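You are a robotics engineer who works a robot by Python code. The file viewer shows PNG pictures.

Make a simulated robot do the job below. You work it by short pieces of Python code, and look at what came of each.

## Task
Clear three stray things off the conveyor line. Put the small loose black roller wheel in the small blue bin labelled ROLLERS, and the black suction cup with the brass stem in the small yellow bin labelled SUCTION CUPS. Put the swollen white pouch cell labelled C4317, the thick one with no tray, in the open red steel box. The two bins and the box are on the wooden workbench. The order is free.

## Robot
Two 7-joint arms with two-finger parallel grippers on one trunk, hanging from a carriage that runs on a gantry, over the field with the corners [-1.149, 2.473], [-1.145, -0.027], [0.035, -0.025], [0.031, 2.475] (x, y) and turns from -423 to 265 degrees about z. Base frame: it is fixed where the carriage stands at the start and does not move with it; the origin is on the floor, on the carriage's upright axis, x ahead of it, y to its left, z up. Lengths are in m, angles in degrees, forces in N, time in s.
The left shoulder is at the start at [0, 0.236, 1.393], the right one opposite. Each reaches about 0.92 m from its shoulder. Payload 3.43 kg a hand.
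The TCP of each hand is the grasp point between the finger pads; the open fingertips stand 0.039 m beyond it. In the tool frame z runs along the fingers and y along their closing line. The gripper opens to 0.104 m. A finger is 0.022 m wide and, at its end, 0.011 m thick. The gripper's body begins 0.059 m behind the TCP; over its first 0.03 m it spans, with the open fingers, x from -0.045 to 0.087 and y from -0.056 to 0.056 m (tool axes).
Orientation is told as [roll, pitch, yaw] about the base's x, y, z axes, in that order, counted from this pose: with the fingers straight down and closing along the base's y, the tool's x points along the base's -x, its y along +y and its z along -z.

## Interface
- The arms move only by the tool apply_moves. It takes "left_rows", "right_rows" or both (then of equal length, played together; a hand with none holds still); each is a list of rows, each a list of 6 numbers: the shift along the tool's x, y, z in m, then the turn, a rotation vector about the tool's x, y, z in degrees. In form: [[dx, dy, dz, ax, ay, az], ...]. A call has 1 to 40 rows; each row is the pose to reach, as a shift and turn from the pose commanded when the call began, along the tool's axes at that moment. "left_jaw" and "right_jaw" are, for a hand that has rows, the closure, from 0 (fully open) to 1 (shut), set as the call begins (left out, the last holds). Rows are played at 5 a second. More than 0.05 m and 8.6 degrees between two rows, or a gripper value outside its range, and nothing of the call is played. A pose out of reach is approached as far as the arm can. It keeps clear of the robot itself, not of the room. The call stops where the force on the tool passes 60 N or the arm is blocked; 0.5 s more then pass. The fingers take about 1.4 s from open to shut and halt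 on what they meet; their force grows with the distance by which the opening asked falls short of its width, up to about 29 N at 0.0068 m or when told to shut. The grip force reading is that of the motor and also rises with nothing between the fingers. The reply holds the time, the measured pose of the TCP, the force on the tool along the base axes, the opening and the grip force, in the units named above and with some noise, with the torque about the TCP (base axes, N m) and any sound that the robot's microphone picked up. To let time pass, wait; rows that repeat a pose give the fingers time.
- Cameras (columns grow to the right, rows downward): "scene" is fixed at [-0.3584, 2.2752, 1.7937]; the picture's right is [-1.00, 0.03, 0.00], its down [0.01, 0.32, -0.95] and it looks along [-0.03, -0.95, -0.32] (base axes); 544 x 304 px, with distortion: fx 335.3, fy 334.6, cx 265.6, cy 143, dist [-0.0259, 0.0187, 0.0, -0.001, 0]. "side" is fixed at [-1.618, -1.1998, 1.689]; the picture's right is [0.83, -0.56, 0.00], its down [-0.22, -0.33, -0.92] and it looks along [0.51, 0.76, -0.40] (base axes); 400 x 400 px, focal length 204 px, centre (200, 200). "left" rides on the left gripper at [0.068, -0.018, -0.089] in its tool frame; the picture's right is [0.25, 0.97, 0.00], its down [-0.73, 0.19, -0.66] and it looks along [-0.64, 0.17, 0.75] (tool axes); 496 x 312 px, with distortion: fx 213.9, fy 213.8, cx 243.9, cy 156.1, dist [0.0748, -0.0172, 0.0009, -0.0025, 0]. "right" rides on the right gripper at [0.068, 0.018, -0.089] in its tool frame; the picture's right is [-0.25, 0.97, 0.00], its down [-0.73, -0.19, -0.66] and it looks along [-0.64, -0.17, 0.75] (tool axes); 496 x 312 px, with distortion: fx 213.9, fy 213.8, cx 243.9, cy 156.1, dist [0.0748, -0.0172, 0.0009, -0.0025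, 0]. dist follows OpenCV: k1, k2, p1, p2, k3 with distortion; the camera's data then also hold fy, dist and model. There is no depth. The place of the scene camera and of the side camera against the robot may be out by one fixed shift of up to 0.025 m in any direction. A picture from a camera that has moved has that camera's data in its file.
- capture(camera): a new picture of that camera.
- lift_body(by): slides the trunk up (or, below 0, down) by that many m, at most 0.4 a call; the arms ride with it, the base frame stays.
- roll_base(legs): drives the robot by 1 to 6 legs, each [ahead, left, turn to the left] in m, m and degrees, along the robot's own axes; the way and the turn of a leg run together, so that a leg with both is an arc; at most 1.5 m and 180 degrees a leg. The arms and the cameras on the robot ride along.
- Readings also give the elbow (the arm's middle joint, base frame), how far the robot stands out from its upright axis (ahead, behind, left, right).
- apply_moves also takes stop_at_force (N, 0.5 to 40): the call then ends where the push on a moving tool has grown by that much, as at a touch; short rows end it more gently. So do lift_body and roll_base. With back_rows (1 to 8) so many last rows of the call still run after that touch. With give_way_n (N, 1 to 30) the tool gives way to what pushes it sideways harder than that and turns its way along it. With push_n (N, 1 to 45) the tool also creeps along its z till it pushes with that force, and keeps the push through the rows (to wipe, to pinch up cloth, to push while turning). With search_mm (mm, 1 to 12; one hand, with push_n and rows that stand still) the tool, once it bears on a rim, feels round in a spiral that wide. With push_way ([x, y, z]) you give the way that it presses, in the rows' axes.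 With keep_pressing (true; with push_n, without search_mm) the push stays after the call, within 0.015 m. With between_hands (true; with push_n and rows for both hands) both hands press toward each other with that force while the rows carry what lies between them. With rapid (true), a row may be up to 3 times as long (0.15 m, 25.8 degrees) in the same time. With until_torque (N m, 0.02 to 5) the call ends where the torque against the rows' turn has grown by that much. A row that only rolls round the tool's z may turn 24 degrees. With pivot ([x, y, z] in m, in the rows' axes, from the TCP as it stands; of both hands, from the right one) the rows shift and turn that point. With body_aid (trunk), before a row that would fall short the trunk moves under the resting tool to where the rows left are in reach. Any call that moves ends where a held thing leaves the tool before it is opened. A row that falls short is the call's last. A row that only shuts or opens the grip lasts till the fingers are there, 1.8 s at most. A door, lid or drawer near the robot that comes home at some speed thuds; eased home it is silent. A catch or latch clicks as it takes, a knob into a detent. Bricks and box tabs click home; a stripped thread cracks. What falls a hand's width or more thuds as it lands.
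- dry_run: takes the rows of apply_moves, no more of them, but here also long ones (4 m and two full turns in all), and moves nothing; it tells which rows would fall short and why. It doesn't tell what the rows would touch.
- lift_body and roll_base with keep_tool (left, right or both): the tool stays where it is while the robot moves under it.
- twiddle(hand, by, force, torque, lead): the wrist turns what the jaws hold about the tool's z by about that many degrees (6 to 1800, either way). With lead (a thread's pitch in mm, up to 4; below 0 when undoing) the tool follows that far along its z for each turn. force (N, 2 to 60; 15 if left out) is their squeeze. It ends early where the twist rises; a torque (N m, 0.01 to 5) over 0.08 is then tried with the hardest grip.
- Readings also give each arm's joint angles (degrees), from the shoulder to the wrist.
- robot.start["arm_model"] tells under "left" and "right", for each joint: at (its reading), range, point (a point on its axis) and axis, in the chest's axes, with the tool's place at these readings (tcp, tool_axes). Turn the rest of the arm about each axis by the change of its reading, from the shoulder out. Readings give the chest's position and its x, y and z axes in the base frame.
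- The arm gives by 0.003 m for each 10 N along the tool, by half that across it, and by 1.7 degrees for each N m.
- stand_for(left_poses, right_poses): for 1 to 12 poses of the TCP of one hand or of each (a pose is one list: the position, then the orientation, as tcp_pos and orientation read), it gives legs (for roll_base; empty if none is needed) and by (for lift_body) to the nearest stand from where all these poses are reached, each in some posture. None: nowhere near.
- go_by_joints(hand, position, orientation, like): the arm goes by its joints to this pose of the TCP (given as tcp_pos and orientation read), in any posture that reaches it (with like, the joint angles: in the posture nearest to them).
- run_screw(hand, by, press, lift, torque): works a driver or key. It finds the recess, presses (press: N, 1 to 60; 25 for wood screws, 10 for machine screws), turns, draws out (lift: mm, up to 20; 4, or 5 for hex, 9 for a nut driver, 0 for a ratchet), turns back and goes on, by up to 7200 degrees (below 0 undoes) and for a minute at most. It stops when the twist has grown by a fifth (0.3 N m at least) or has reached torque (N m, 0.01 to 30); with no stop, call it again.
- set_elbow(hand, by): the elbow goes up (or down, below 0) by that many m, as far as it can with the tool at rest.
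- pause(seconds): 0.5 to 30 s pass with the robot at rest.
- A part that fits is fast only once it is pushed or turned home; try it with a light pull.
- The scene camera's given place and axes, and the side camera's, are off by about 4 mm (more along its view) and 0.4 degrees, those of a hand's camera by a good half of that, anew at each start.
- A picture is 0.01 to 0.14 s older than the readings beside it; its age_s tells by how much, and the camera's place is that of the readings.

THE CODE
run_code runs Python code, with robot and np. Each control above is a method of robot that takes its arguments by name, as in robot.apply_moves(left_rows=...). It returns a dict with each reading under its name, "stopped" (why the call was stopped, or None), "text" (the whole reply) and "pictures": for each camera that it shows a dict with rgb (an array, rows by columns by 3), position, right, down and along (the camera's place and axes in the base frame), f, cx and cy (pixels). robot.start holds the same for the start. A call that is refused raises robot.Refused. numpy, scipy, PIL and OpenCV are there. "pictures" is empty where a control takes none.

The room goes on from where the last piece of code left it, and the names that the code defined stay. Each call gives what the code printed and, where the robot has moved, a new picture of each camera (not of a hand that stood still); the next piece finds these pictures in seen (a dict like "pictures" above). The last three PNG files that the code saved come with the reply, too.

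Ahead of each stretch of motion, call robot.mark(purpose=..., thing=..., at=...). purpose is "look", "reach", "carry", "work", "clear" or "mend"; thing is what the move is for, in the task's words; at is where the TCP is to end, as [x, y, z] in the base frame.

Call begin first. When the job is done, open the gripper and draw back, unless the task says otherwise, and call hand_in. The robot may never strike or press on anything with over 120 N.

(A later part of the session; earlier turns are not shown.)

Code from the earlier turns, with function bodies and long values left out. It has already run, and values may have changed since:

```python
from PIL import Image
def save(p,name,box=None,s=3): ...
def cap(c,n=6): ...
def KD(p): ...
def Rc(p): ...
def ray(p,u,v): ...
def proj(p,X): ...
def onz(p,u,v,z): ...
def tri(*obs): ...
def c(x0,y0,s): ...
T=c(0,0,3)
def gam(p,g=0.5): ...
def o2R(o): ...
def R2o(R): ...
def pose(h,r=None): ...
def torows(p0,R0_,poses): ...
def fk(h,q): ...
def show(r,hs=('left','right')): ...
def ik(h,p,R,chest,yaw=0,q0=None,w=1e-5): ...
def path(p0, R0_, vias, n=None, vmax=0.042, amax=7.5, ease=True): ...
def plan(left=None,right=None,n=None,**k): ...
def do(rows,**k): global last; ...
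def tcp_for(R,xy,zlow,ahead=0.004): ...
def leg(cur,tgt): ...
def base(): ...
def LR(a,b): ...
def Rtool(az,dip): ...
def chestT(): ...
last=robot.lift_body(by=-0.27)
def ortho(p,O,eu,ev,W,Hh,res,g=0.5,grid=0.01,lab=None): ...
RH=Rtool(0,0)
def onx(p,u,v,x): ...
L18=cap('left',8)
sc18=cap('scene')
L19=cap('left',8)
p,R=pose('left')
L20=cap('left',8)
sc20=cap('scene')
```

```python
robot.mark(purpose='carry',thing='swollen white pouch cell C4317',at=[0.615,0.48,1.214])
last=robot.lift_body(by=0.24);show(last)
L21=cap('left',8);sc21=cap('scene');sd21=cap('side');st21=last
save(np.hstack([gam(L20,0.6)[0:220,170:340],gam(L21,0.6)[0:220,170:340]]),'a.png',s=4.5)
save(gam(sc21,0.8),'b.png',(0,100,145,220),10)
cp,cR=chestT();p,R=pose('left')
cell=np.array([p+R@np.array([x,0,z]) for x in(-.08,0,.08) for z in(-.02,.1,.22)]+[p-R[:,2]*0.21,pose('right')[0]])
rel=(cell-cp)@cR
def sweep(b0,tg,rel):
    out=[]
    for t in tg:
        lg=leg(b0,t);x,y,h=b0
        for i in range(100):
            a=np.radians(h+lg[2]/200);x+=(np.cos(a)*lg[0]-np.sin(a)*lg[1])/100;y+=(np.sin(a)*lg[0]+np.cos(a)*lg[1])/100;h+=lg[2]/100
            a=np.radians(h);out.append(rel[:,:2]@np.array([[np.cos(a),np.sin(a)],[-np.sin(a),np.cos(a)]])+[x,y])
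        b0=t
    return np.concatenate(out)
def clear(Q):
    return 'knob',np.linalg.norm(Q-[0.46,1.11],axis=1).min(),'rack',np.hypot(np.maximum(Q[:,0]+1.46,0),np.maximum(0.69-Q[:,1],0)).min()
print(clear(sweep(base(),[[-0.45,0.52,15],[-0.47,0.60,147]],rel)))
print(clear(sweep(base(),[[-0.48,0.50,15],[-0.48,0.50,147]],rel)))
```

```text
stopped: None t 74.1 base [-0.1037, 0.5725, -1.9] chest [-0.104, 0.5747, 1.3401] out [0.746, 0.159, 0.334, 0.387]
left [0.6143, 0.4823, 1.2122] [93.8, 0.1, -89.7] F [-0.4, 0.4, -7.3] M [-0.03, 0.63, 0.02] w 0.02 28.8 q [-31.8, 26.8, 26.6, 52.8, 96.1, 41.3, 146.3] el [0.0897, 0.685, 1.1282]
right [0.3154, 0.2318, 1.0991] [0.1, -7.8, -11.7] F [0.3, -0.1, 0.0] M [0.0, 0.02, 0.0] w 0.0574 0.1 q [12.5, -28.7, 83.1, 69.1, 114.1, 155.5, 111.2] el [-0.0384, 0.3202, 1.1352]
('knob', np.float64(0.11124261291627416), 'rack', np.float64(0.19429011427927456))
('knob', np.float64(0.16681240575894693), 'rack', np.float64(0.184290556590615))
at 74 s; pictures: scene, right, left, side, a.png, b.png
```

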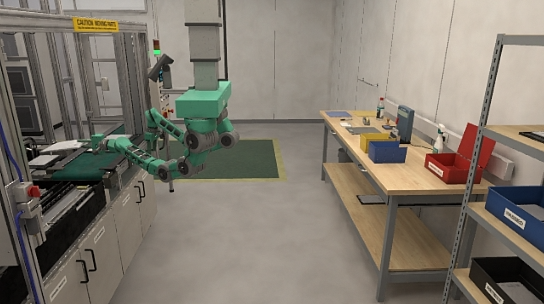

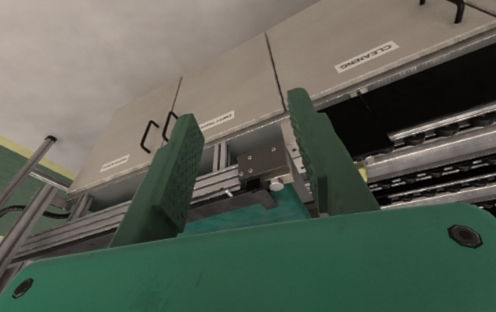

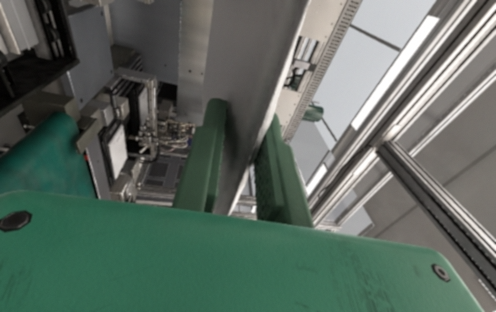

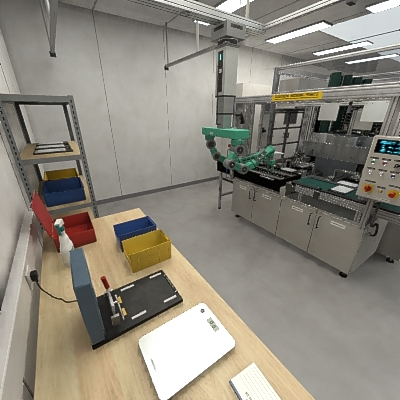

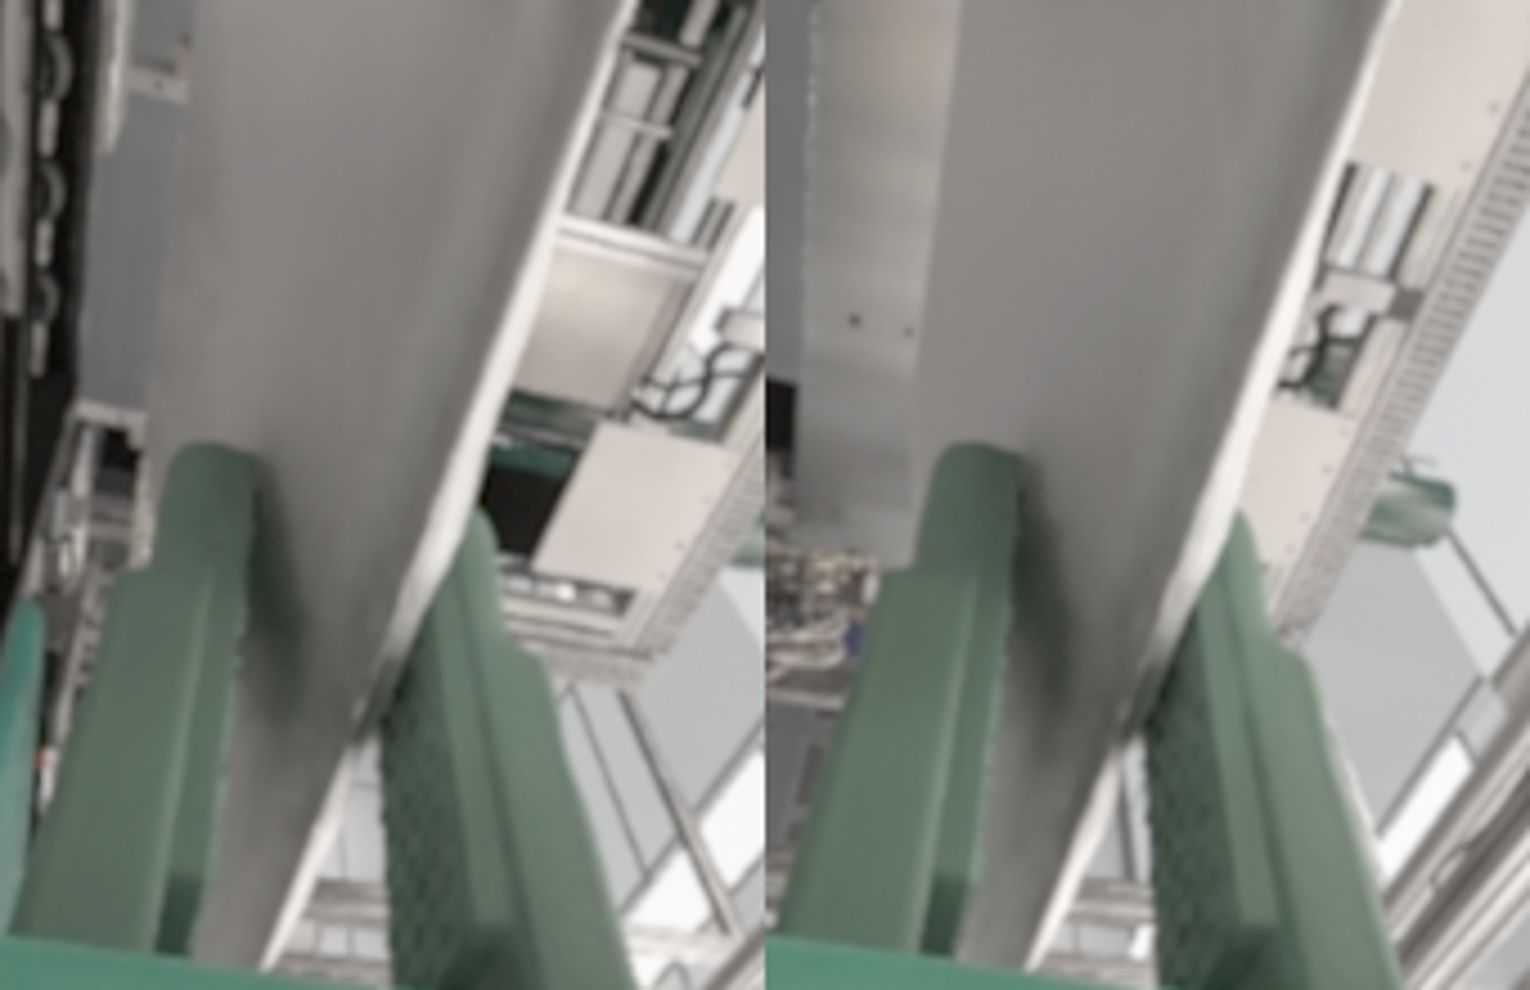

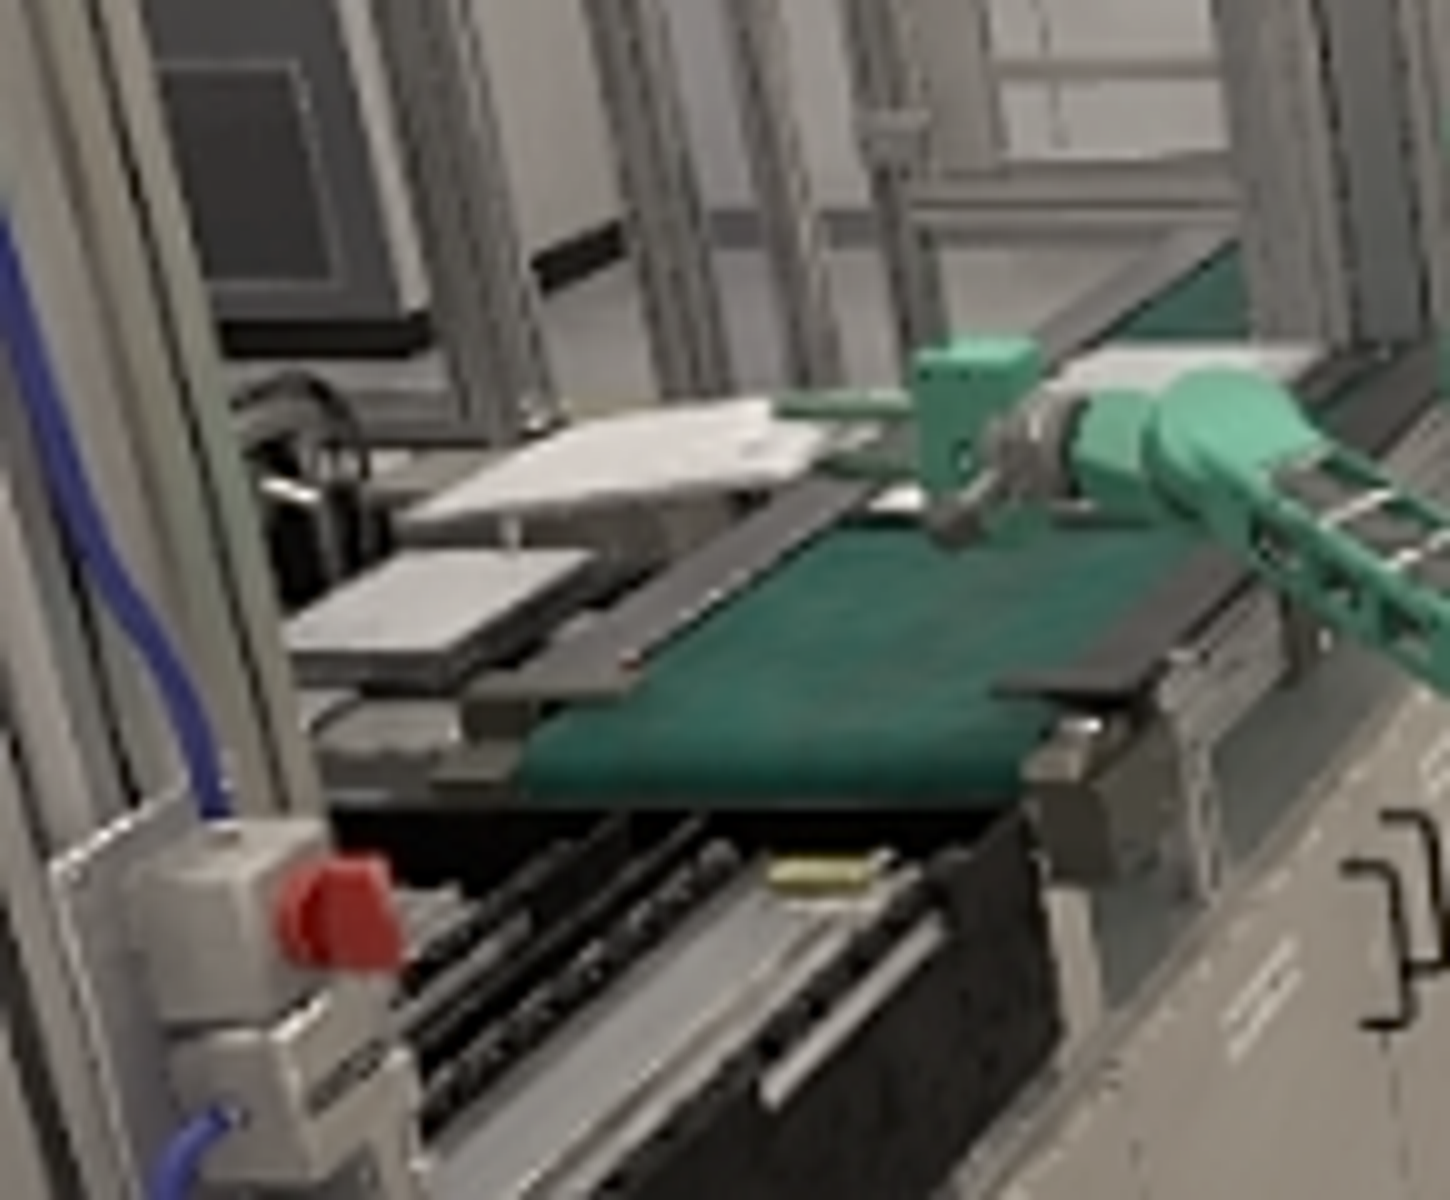

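```python
robot.mark(purpose='carry',thing='swollen white pouch cell C4317 to the open red steel box',at=[-1.645,0.32,1.20])
b0=base();t1=[-0.48,0.50,15];t2=[-0.48,0.52,147]
print(clear(sweep(b0,[t1,t2],rel)))
last=robot.roll_base(legs=[leg(b0,t1),leg(t1,t2)]);show(last)
L22=cap('left',4);sc22=cap('scene');sd22=cap('side');st22=last
save(np.hstack([gam(L21,0.6)[0:220,170:340],gam(L22,0.6)[0:220,170:340]]),'a.png',s=4)
save(sc22,'b.png',s=3)
```

```text
('knob', np.float64(0.16182159827098153), 'rack', np.float64(0.184290556590615))
stopped: None t 82.2 base [-0.4853, 0.519, 146.9] chest [-0.4819, 0.5186, 1.3397] out [0.747, 0.159, 0.334, 0.387]
left [-1.0481, 0.9727, 1.2129] [93.5, -0.1, 58.6] F [0.4, -0.9, -6.6] M [-0.29, -0.54, 0.03] w 0.02 28.6 q [-31.7, 26.8, 26.7, 52.8, 96.8, 41.1, 146.1] el [-0.7083, 0.5241, 1.1295]
right [-0.6623, 1.0286, 1.0983] [0.1, -7.9, 136.9] F [-0.7, -0.5, 0.2] M [-0.02, -0.01, 0.0] w 0.0574 0.0 q [12.5, -28.7, 83.1, 69.1, 114.0, 155.5, 111.1] el [-0.4069, 0.7729, 1.136]
at 82 s; pictures: scene, right, left, side, a.png, b.png
```

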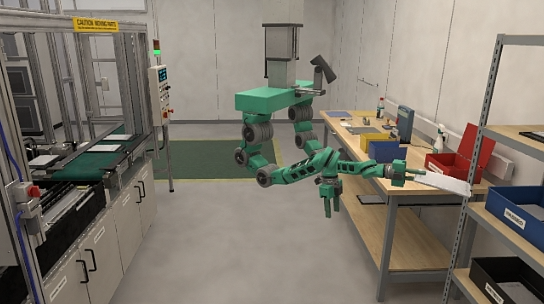

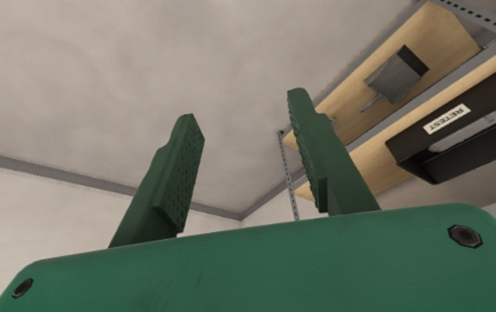

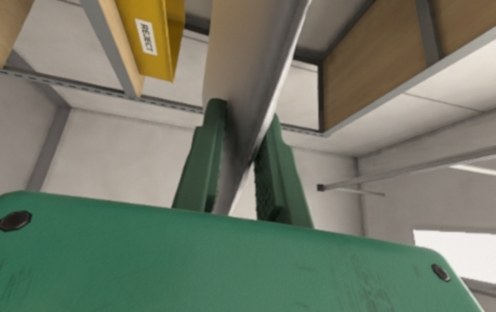

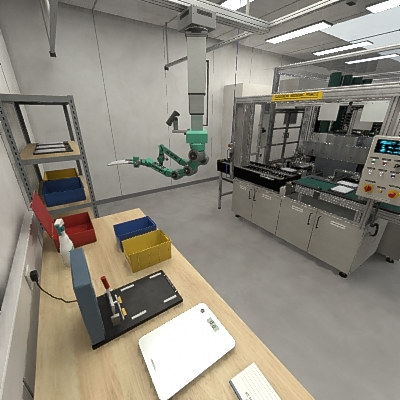

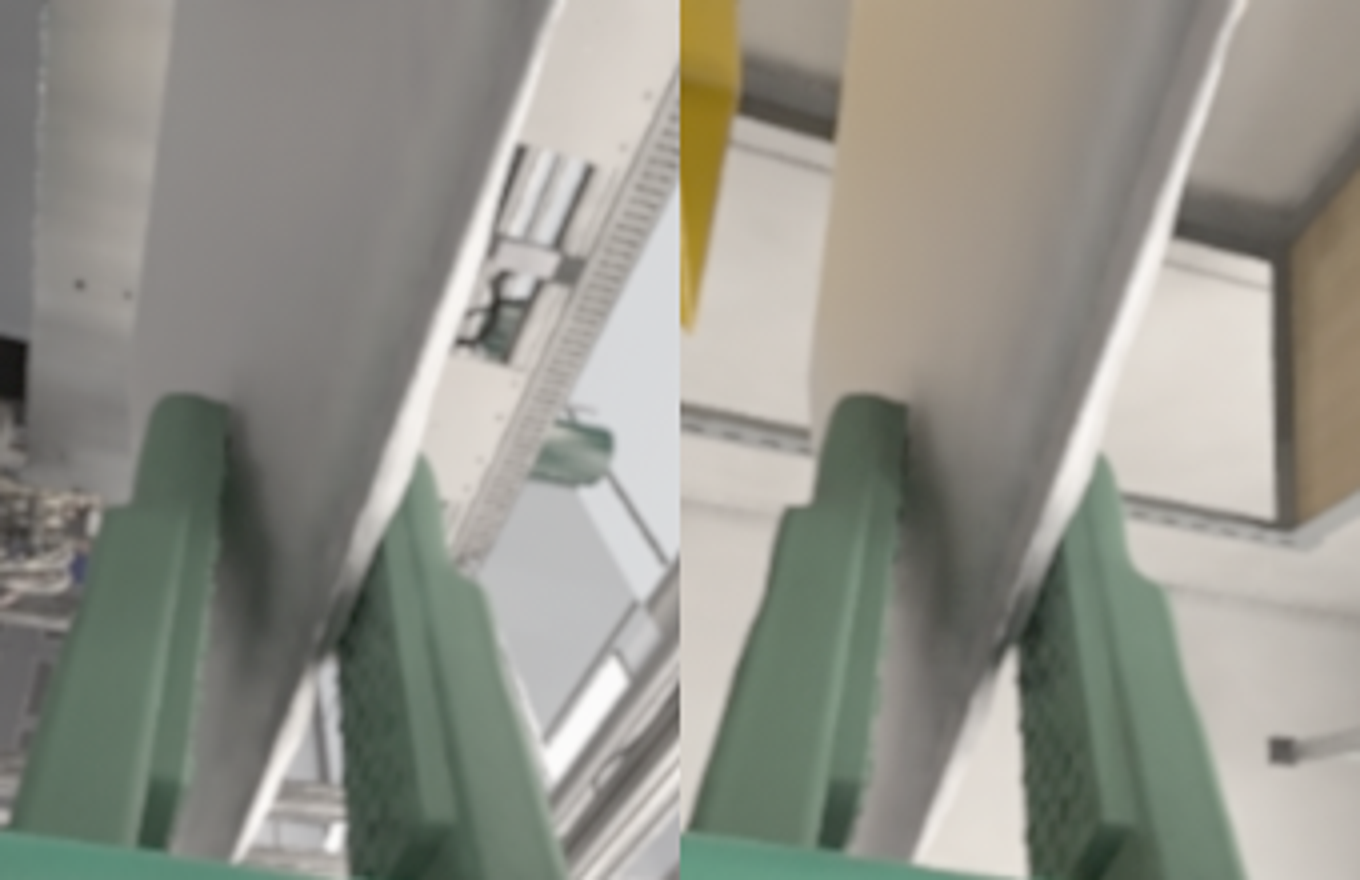

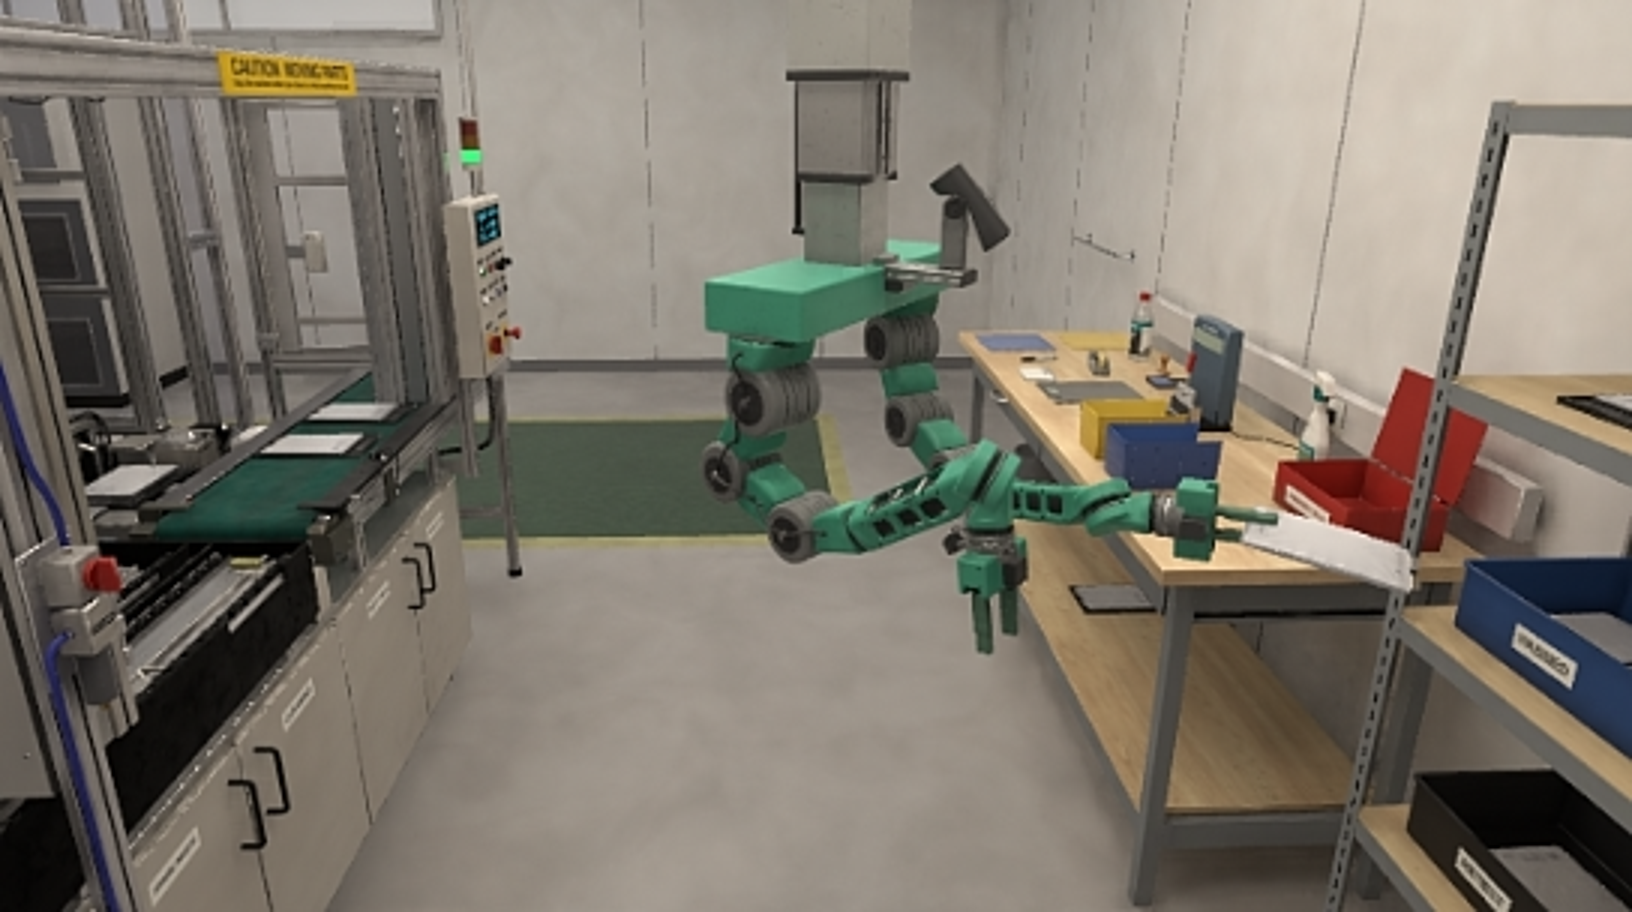

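```python
cp,cR=chestT();off=np.array([-0.96,0.64,0])-np.r_[cp[:2],0]
p,R=pose('left');w0=p-0.2145*R[:,2]
Rt=Rtool(270,15);pt=np.array([-1.645,0.335,1.17])-off;w1=pt-0.2145*Rt[:,2]
vias=[]
for s in np.linspace(0,1,9)[1:]:
    Rs=Rtool(148.6+s*121.4,-3.5+18.5*s*s);w=w0+(w1-w0)*s+np.array([0.04,0,0])*np.sin(np.pi*s)
    vias.append((w+0.2145*Rs[:,2],Rs))
Q=np.array([(a+b@np.array([x,0,0.22]))[:2] for a,b in path(p,R,vias) for x in(-.08,.08)]);print(clear(Q))
rows=plan(left=vias,vmax=0.044);t=robot.dry_run(**rows)['text'];print(t,len(rows['left_rows']))
if 'short' not in t:
    robot.mark(purpose='carry',thing='swollen white pouch cell C4317 to the open red steel box',at=[-1.645,0.335,1.17])
    do(rows)
    if last['stopped'] is None and last['left_gripper_width']>0.018:
        b0=base();p,R=pose('left')
        last=robot.roll_base(legs=[leg(b0,[b0[0]-1.64-p[0],b0[1]+0.33-p[1],b0[2]])]);show(last)
L23=cap('left',8);sc23=cap('scene');sd23=cap('side');R23=cap('right',4)
save(L23,'a.png');save(sc23,'b.png',(380,95,510,200),10);save(sd23,'c.png',(10,140,130,260),9)
```

```text
('knob', np.float64(1.6576068745967347), 'rack', np.float64(0.08096609906817764))
every row is in reach 25
stopped: None t 87.8 base [-0.4853, 0.519, 146.9] chest [-0.4826, 0.5188, 1.3432] out [0.574, 0.157, 0.658, 0.388]
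left [-1.1649, 0.2123, 1.1687] [74.6, -0.2, -179.9] F [-0.1, -0.4, -6.8] M [0.54, 0.06, 0.02] w 0.02 28.8 q [23.1, 17.1, 35.3, 59.7, 52.3, 132.5, 112.3] el [-0.8055, 0.3542, 1.1195]
right [-0.6634, 1.0304, 1.0988] [0.1, -7.9, 136.9] F [0.4, 0.5, 0.8] M [0.01, -0.01, 0.01] w 0.0574 0.0 q [12.5, -28.0, 81.1, 70.5, 113.7, 155.9, 110.8] el [-0.4055, 0.7725, 1.1333]
stopped: None t 90.8 base [-0.9561, 0.6342, 146.6] chest [-0.9571, 0.6361, 1.3432] out [0.575, 0.157, 0.658, 0.388]
left [-1.6395, 0.3298, 1.1681] [75.0, -0.2, -180.0] F [0.2, -0.5, -7.9] M [0.58, 0.02, -0.02] w 0.02 28.7 q [23.0, 17.1, 35.1, 59.6, 52.0, 132.2, 112.7] el [-1.2828, 0.4702, 1.1226]
right [-1.1379, 1.1461, 1.0988] [0.1, -7.9, 136.9] F [1.5, -0.5, 0.0] M [-0.01, 0.04, -0.05] w 0.0574 0.1 q [12.5, -28.0, 81.2, 70.4, 113.6, 155.9, 110.8] el [-0.8826, 0.8868, 1.1331]
at 91 s; pictures: scene, right, left, side, a.png, b.png, c.png
```

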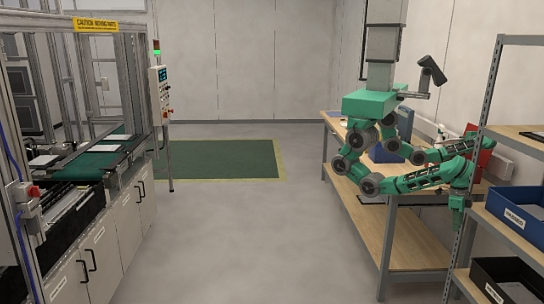

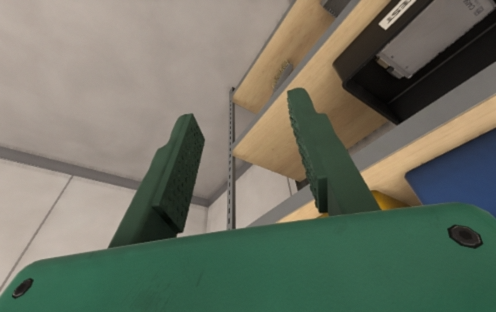

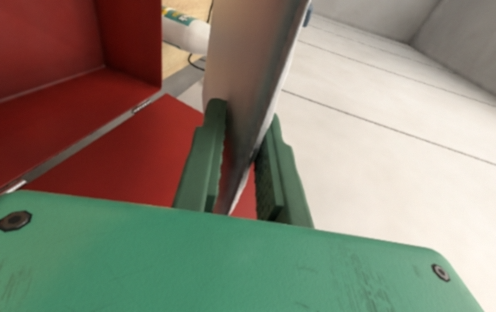

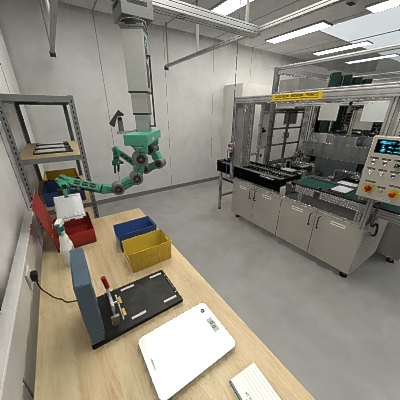

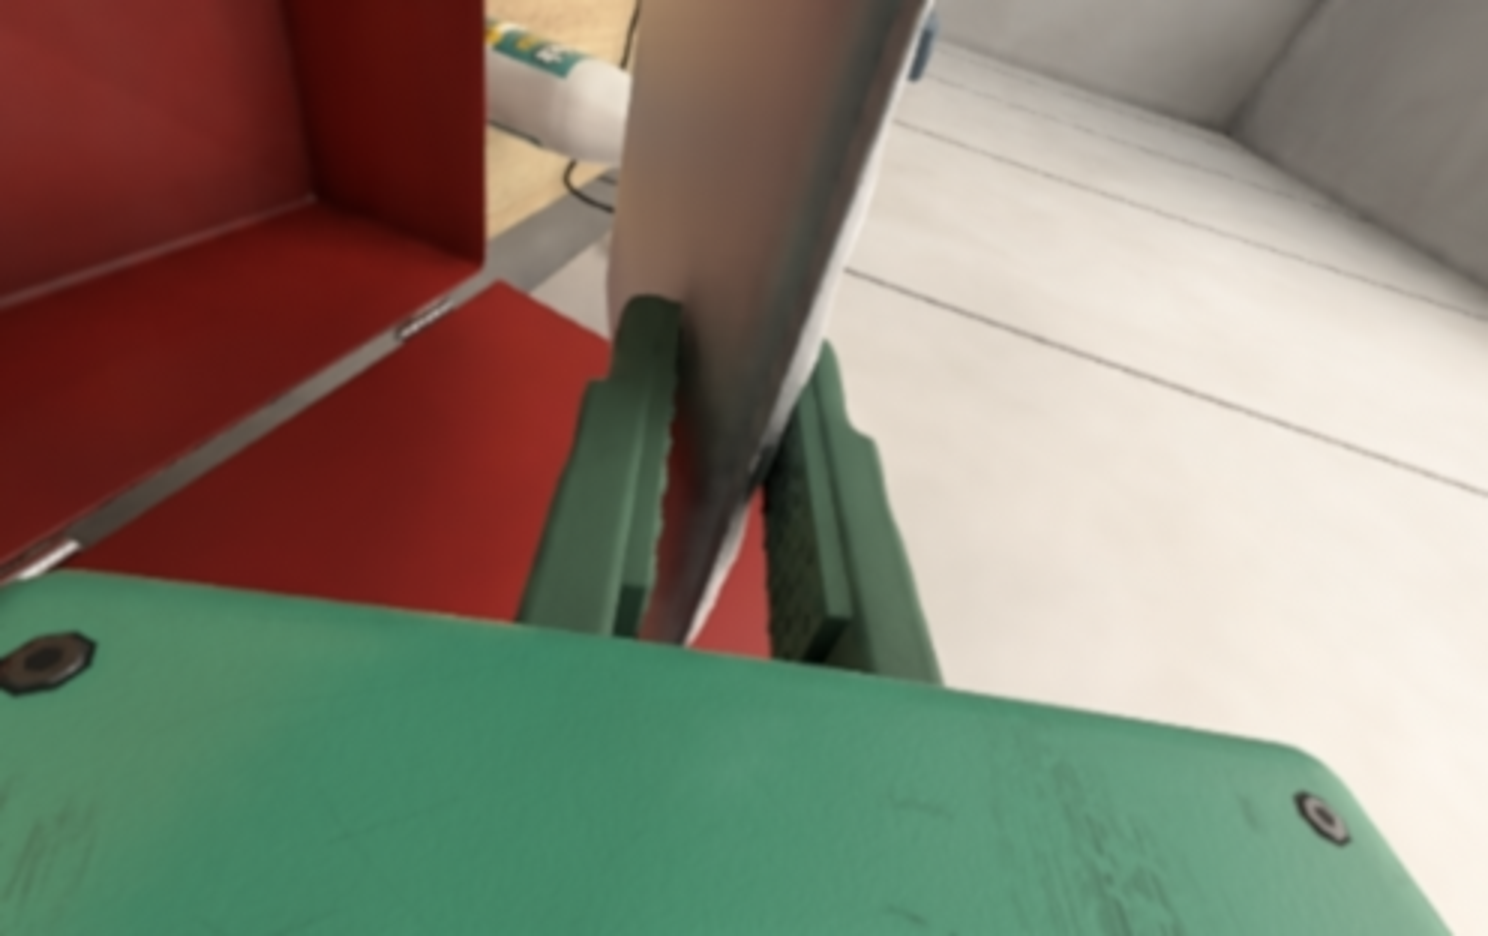

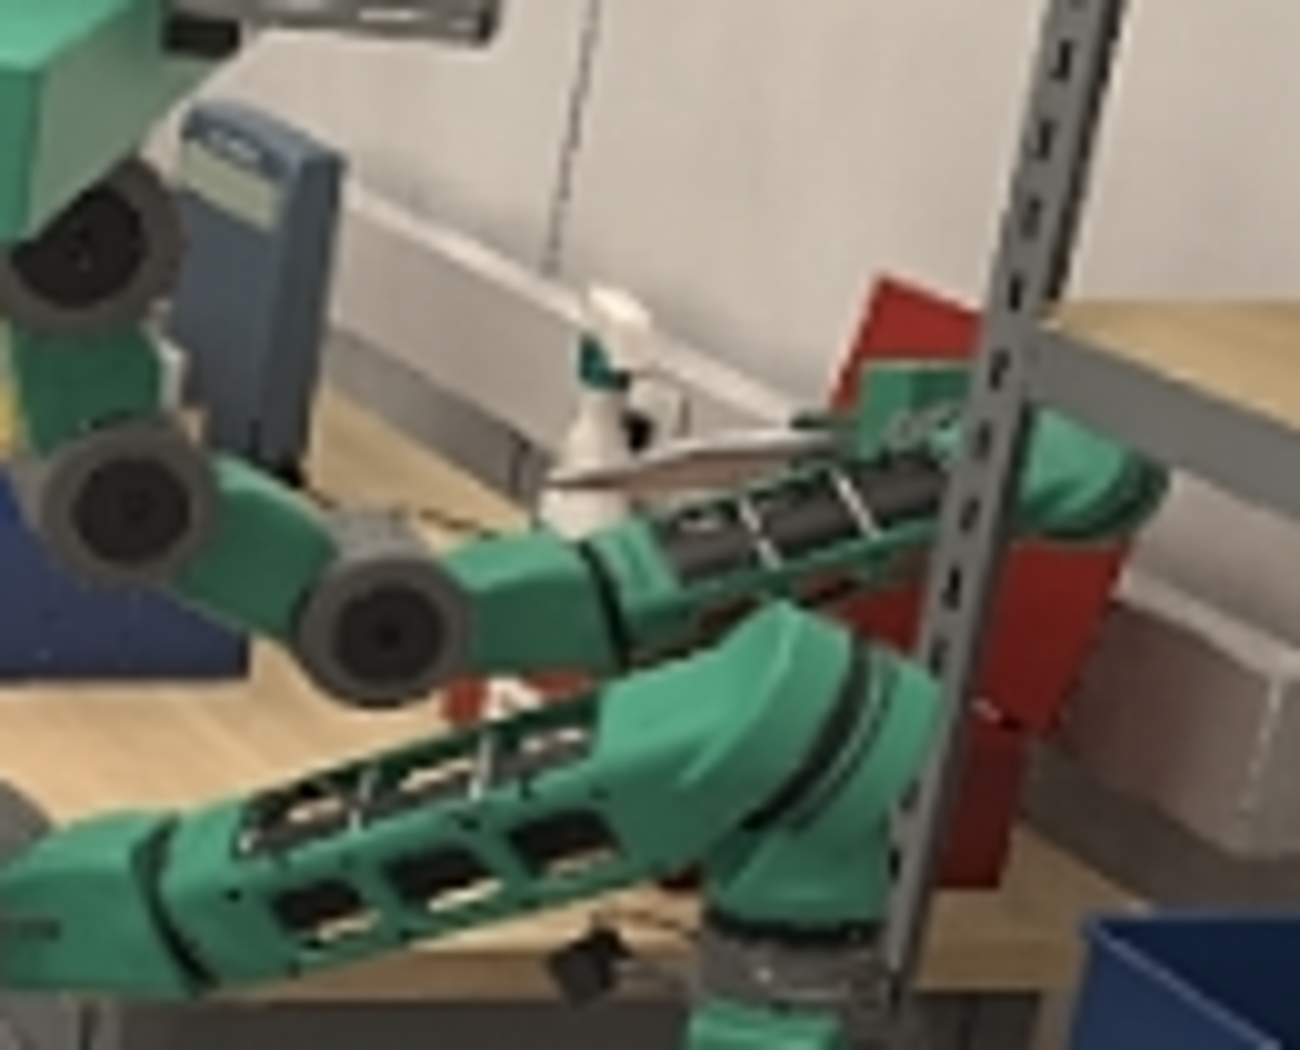

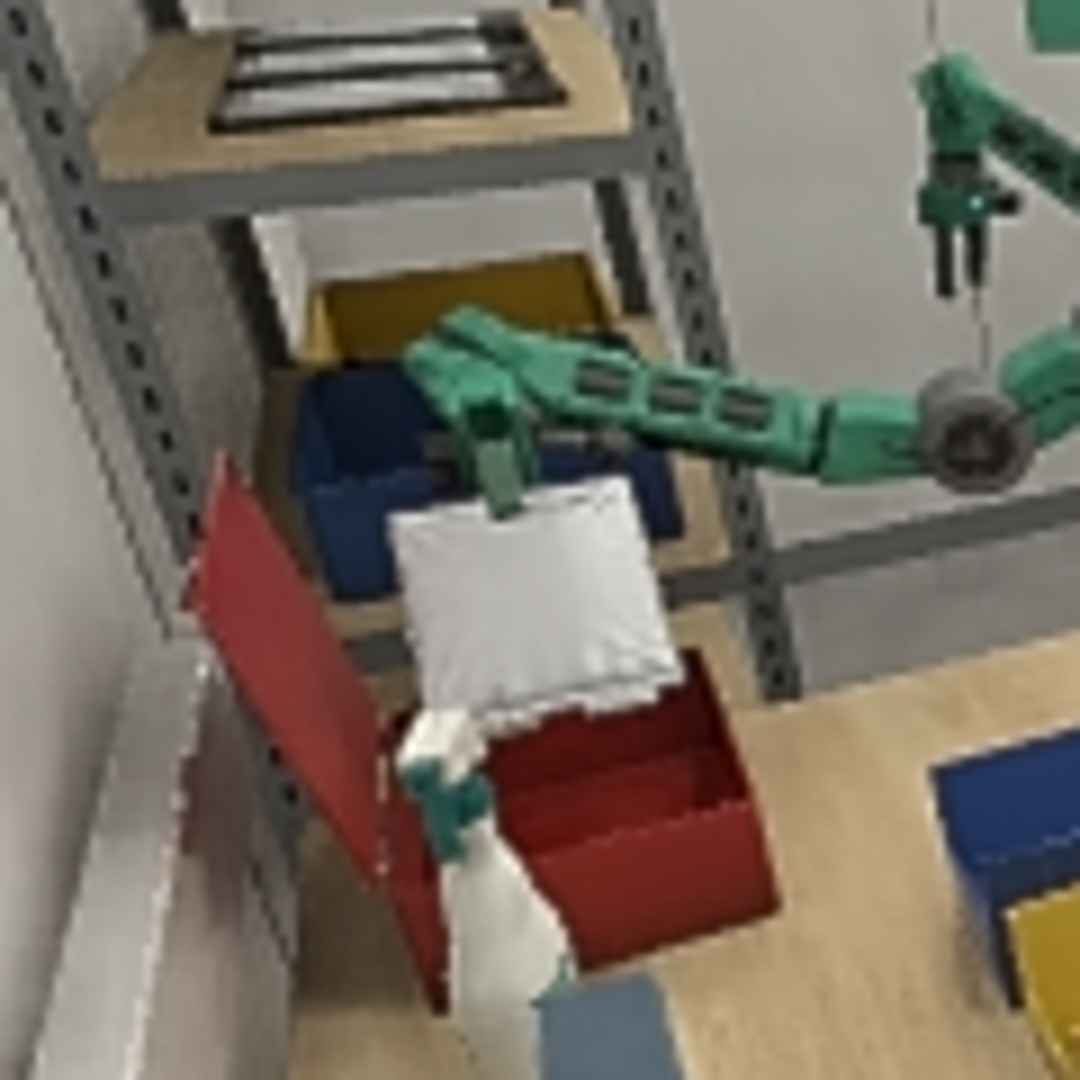

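```python
print('rim corner',onz(L23,*T(484,267),1.0),onz(L23,*T(485,0),1.0),onz(L23,*T(0,560),1.0),'floor corner',onz(L23,*T(318,201),0.903),onz(L23,*T(0,308),0.903))
p,R=pose('left')
def intool(px,ax,val):
    o,d=ray(L23,*T(*px));o=R.T@(o-p);d=R.T@d;return o+d*(val-o[ax])/d[ax]
print('far bottom',intool((608,285),0,-0.072),intool((640,0),2,0.18),intool((622,160),2,0.18))
print('near edge',intool((930,0),2,-0.015),intool((688,645),2,-0.015),intool((760,470),2,-0.015))
S_=c(10,140,9);dl=np.radians(9.5)
def cellpt(x,l,h=0.006): return np.array([x,-0.011-l*np.sin(dl)+h*np.cos(dl),0.036+l*np.cos(dl)+h*np.sin(dl)])
def sp(X): return (proj(sd23,X)+.5-[10,140])*9
print('box pred',sp([[-1.537,0.117,1.0],[-1.537,0.409,1.0],[-1.537,0.117,0.9]]),'obs (755,800) (697,650) (780,908)')
print('cell pred',sp([p+R@cellpt(x,l) for x,l in [(-.075,-.052),(.075,-.052),(.075,.16),(.055,.173)]]),'obs (388,518) (628,477) (685,680) (660,700)')
print('finger',sp(p+R@np.array([0,0.012,0.039])),'obs (508,515)')
```

```text
rim corner [-1.7474  0.1219  1.    ] [-1.631   0.1193  1.    ] [-1.748   0.3453  1.    ] floor corner [-1.7496  0.1158  0.903 ] [-1.7497  0.2641  0.903 ]
far bottom [-0.072  -0.0402  0.1883] [ 0.0345 -0.0408  0.18  ] [-0.0155 -0.0403  0.18  ]
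near edge [ 0.0655  0.0012 -0.015 ] [-0.0425  0.0009 -0.015 ] [ 0.006  0.002 -0.015]
box pred [[791.2295 795.83  ]
 [731.7349 644.8941]
 [818.1412 912.5451]] obs (755,800) (697,650) (780,908)
cell pred [[423.598  522.6588]
 [656.4786 481.4526]
 [715.8923 680.5608]
 [688.0397 701.3218]] obs (388,518) (628,477) (685,680) (660,700)
finger [[550.2479 531.7119]] obs (508,515)
at 91 s; pictures: none, as the robot has not moved
```

```python
X0=-1.644;R27=Rtool(270,27)
robot.mark(purpose='carry',thing='swollen white pouch cell C4317 into the open red steel box',at=[X0,0.298,1.022])
rows=plan(left=[(np.array([X0,0.305,1.11]),Rtool(270,25)),(np.array([X0,0.299,1.042]),R27)],vmax=0.02,amax=4)
t=robot.dry_run(**rows)['text'];print(t,len(rows['left_rows']))
if 'short' not in t:
    do(rows)
    if last['stopped'] is None and last['left_contact_force'][2]<-5:
        do(plan(left=[(np.array([X0,0.298,1.019]),Rtool(270,27.5))],n=6,ease=False),stop_at_force=4)
L24=cap('left',8);sc24=cap('scene');sd24=cap('side')
save(gam(L24,0.7),'a.png');save(sd24,'c.png',(10,150,130,260),9)
```

```text
every row is in reach 9
stopped: None t 93.4 base [-0.9566, 0.6343, 146.6] chest [-0.9578, 0.6353, 1.344] out [0.557, 0.157, 0.688, 0.388]
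left [-1.6453, 0.2997, 1.0429] [63.2, -0.1, -180.0] F [-0.6, 0.3, -7.7] M [0.5, 0.02, -0.03] w 0.02 29.1 q [27.8, 16.5, 26.7, 59.0, 71.8, 124.7, 127.9] el [-1.2698, 0.4557, 1.0959]
right [-1.1381, 1.1455, 1.098] [0.1, -7.9, 136.9] F [0.8, 0.3, -0.6] M [0.04, 0.01, -0.02] w 0.0574 0.1 q [12.5, -28.0, 81.1, 70.4, 113.7, 155.9, 110.8] el [-0.8827, 0.886, 1.1323]
stopped: stopped in row 6 (left hand): the force on the tool changed by as much as was asked; the commanded pose now lies on the row's line, as far along as the tool got t 95.2 base [-0.9566, 0.6343, 146.6] chest [-0.9579, 0.6352, 1.344] out [0.557, 0.157, 0.689, 0.388]
left [-1.6442, 0.2977, 1.0268] [63.2, 0.1, -179.7] F [0.1, -0.1, -6.6] M [0.4, 0.04, 0.01] w 0.02 28.8 q [28.0, 16.7, 25.3, 58.2, 72.6, 123.6, 130.2] el [-1.2717, 0.4531, 1.0928]
right [-1.1384, 1.1454, 1.098] [0.1, -7.9, 136.9] F [-0.3, -0.1, 0.1] M [0.0, -0.01, 0.02] w 0.0574 0.0 q [12.5, -28.0, 81.1, 70.4, 113.7, 155.9, 110.8] el [-0.8827, 0.886, 1.1323]
at 95 s; pictures: scene, left, side, a.png, c.png
```

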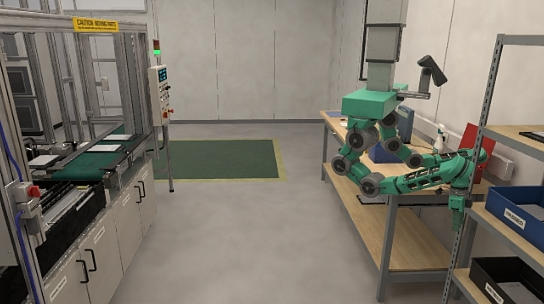

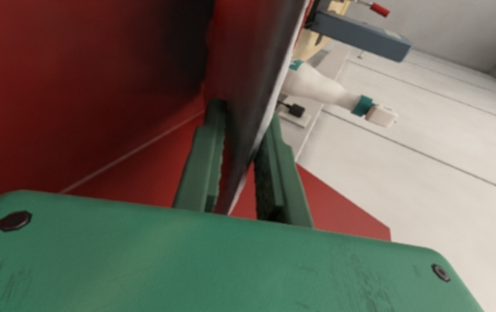

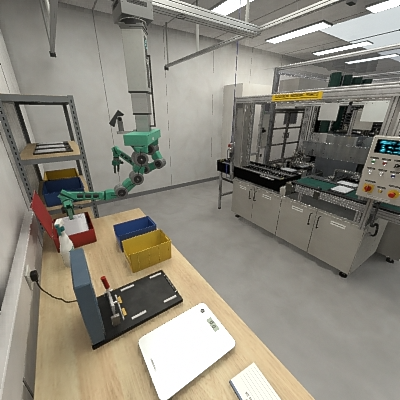

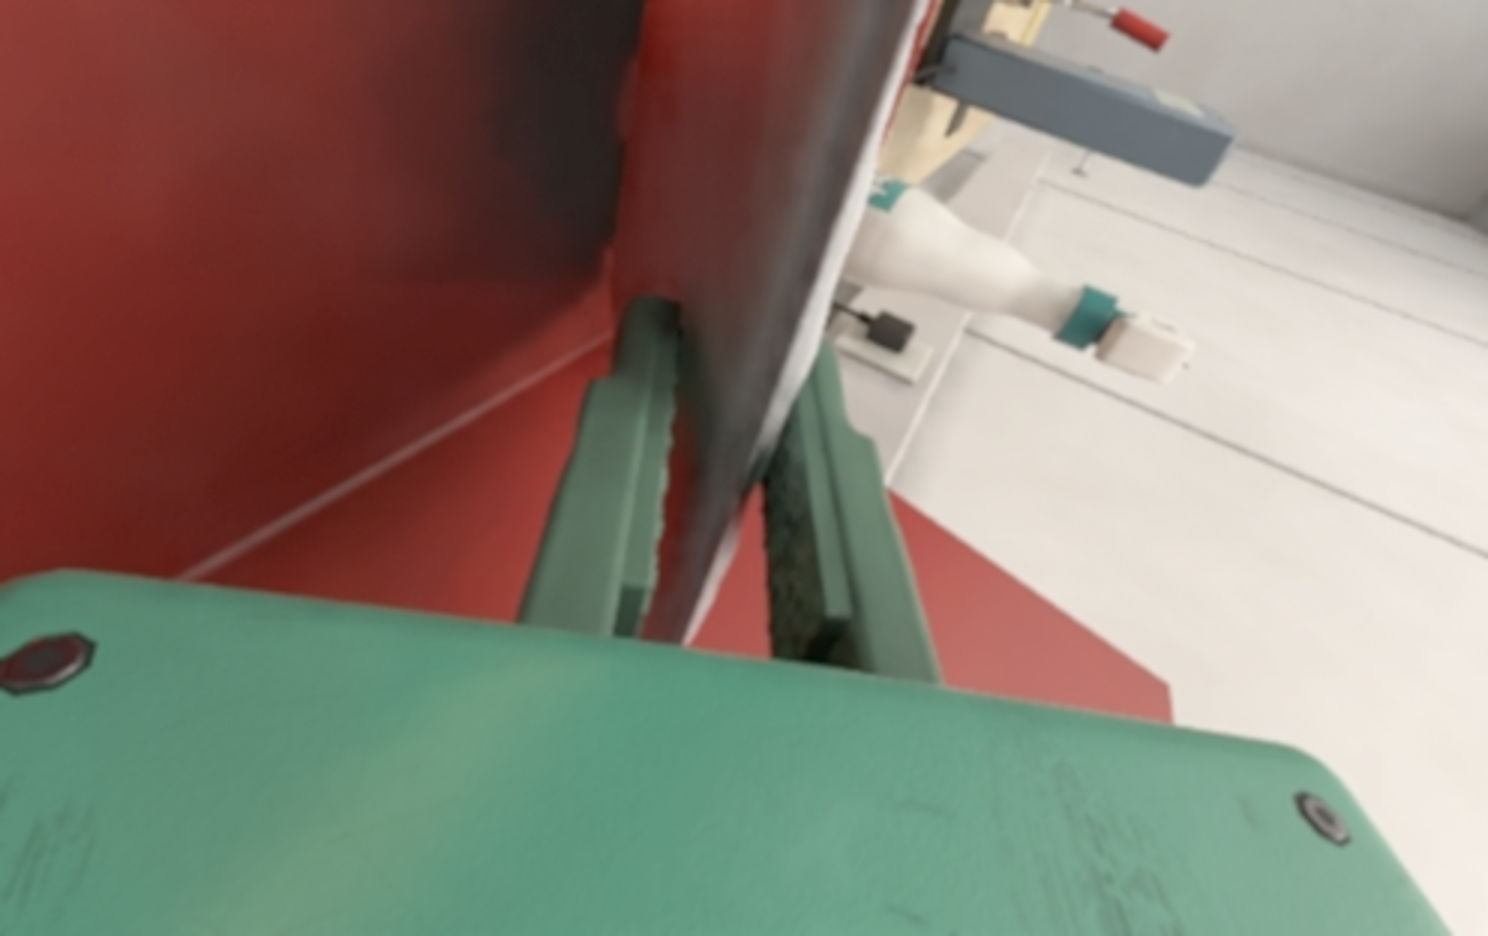

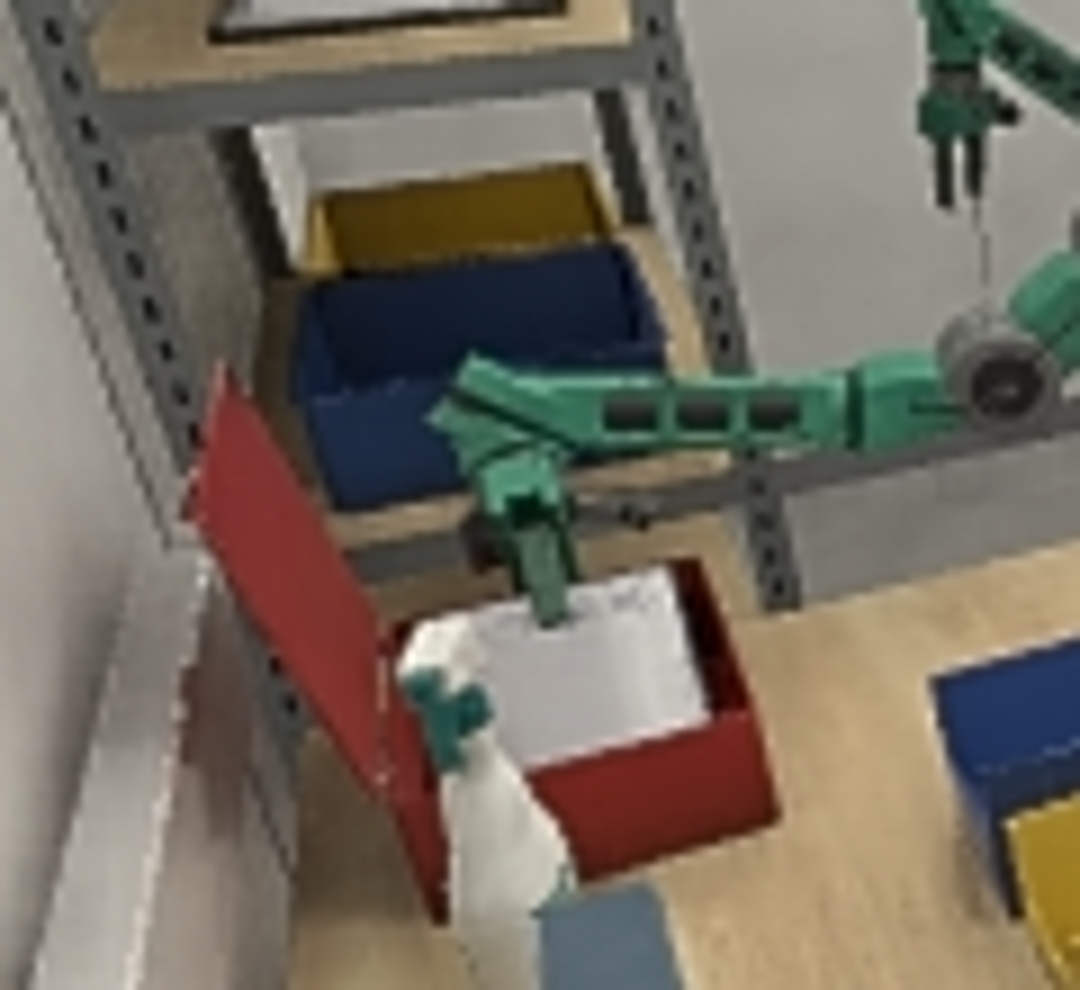

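```python
def tipp(y,z,ph):
    R=Rtool(270,ph);return (np.array([X0,y,z])-0.039*R[:,2]+0.052*R[:,1],R)
vias=[tipp(0.303,0.945,40),tipp(0.319,0.928,55),tipp(0.334,0.920,66)]
rows=plan(left=vias,n=12);rows['left_rows']=[[0,0,0,0,0,0]]*0+rows['left_rows']
t=robot.dry_run(**rows)['text'];print(t)
if 'short' not in t:
    robot.mark(purpose='carry',thing='swollen white pouch cell C4317 into the open red steel box',at=list(vias[-1][0]))
    do(dict(left_rows=[[0]*6]),left_jaw=0)
    if last['stopped'] is None: do(plan(left=vias,n=11))
L25=cap('left',8);sd25=cap('side')
save(gam(L25,0.7),'a.png');save(sd25,'c.png',(10,150,130,260),9)
print(last['text'])
```

```text
every row is in reach
stopped: None t 96.8 base [-0.9566, 0.6343, 146.6] chest [-0.9581, 0.6355, 1.344] out [0.555, 0.156, 0.716, 0.388]
left [-1.6431, 0.2986, 1.0273] [62.6, 0.0, 180.0] F [-1.7, 2.8, -3.7] M [0.05, 0.0, 0.0] w 0.104 0.1 q [28.1, 16.2, 25.6, 59.0, 73.4, 123.5, 129.8] el [-1.2662, 0.4542, 1.0931]
right [-1.1385, 1.1457, 1.0981] [0.1, -7.9, 136.9] F [0.4, -0.8, -0.5] M [-0.01, 0.01, -0.05] w 0.0574 0.0 q [12.5, -28.0, 81.1, 70.5, 113.7, 155.9, 110.8] el [-0.8827, 0.886, 1.1323]
stopped: None t 99.2 base [-0.9566, 0.6343, 146.6] chest [-0.9582, 0.6355, 1.344] out [0.494, 0.156, 0.721, 0.388]
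left [-1.6438, 0.3011, 0.9773] [24.0, 0.2, -179.9] F [0.8, 2.3, -4.1] M [0.02, 0.05, 0.04] w 0.104 0.0 q [38.3, 17.3, 26.8, 62.8, 108.2, 130.2, 121.3] el [-1.2771, 0.4189, 1.0994]
right [-1.1386, 1.1458, 1.0982] [0.1, -7.9, 136.9] F [-0.2, -0.4, -0.6] M [0.01, 0.01, 0.0] w 0.0574 0.0 q [12.5, -28.0, 81.1, 70.5, 113.7, 155.9, 110.8] el [-0.8827, 0.886, 1.1323]
clock: 99.2
left_tcp_pos: [-1.6438, 0.3011, 0.9773]
left_orientation: [24.0, 0.2, -179.9]
left_contact_force: [0.8, 2.3, -4.1]
left_moment: [0.02, 0.05, 0.04]
left_gripper_width: 0.104
left_grasp_force: 0.0
left_joint angles: [38.3, 17.3, 26.8, 62.8, 108.2, 130.2, 121.3]
left_elbow: [-1.2771, 0.4189, 1.0994]
right_tcp_pos: [-1.1386, 1.1458, 1.0982]
right_orientation: [0.1, -7.9, 136.9]
right_contact_force: [-0.2, -0.4, -0.6]
right_moment: [0.01, 0.01, 0.0]
right_gripper_width: 0.0574
right_grasp_force: 0.0
right_joint angles: [12.5, -28.0, 81.1, 70.5, 113.7, 155.9, 110.8]
right_elbow: [-0.8827, 0.886, 1.1323]
left joints allow a turn about the tool's z of: [310.0, -50.0]
trunk travel left (down, up): [-0.357, 0.283]
robot x, y, heading: [-0.9566, 0.6343, 146.6]
stands out: [0.494, 0.156, 0.721, 0.388]
chest position: [-0.9582, 0.6355, 1.344]
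chest axes: [[-0.8368, 0.5475, 0.0002], [-0.5475, -0.8368, -0.0005], [-0.0001, -0.0005, 1.0]]
at 99 s; pictures: scene, left, side, a.png, c.png
```

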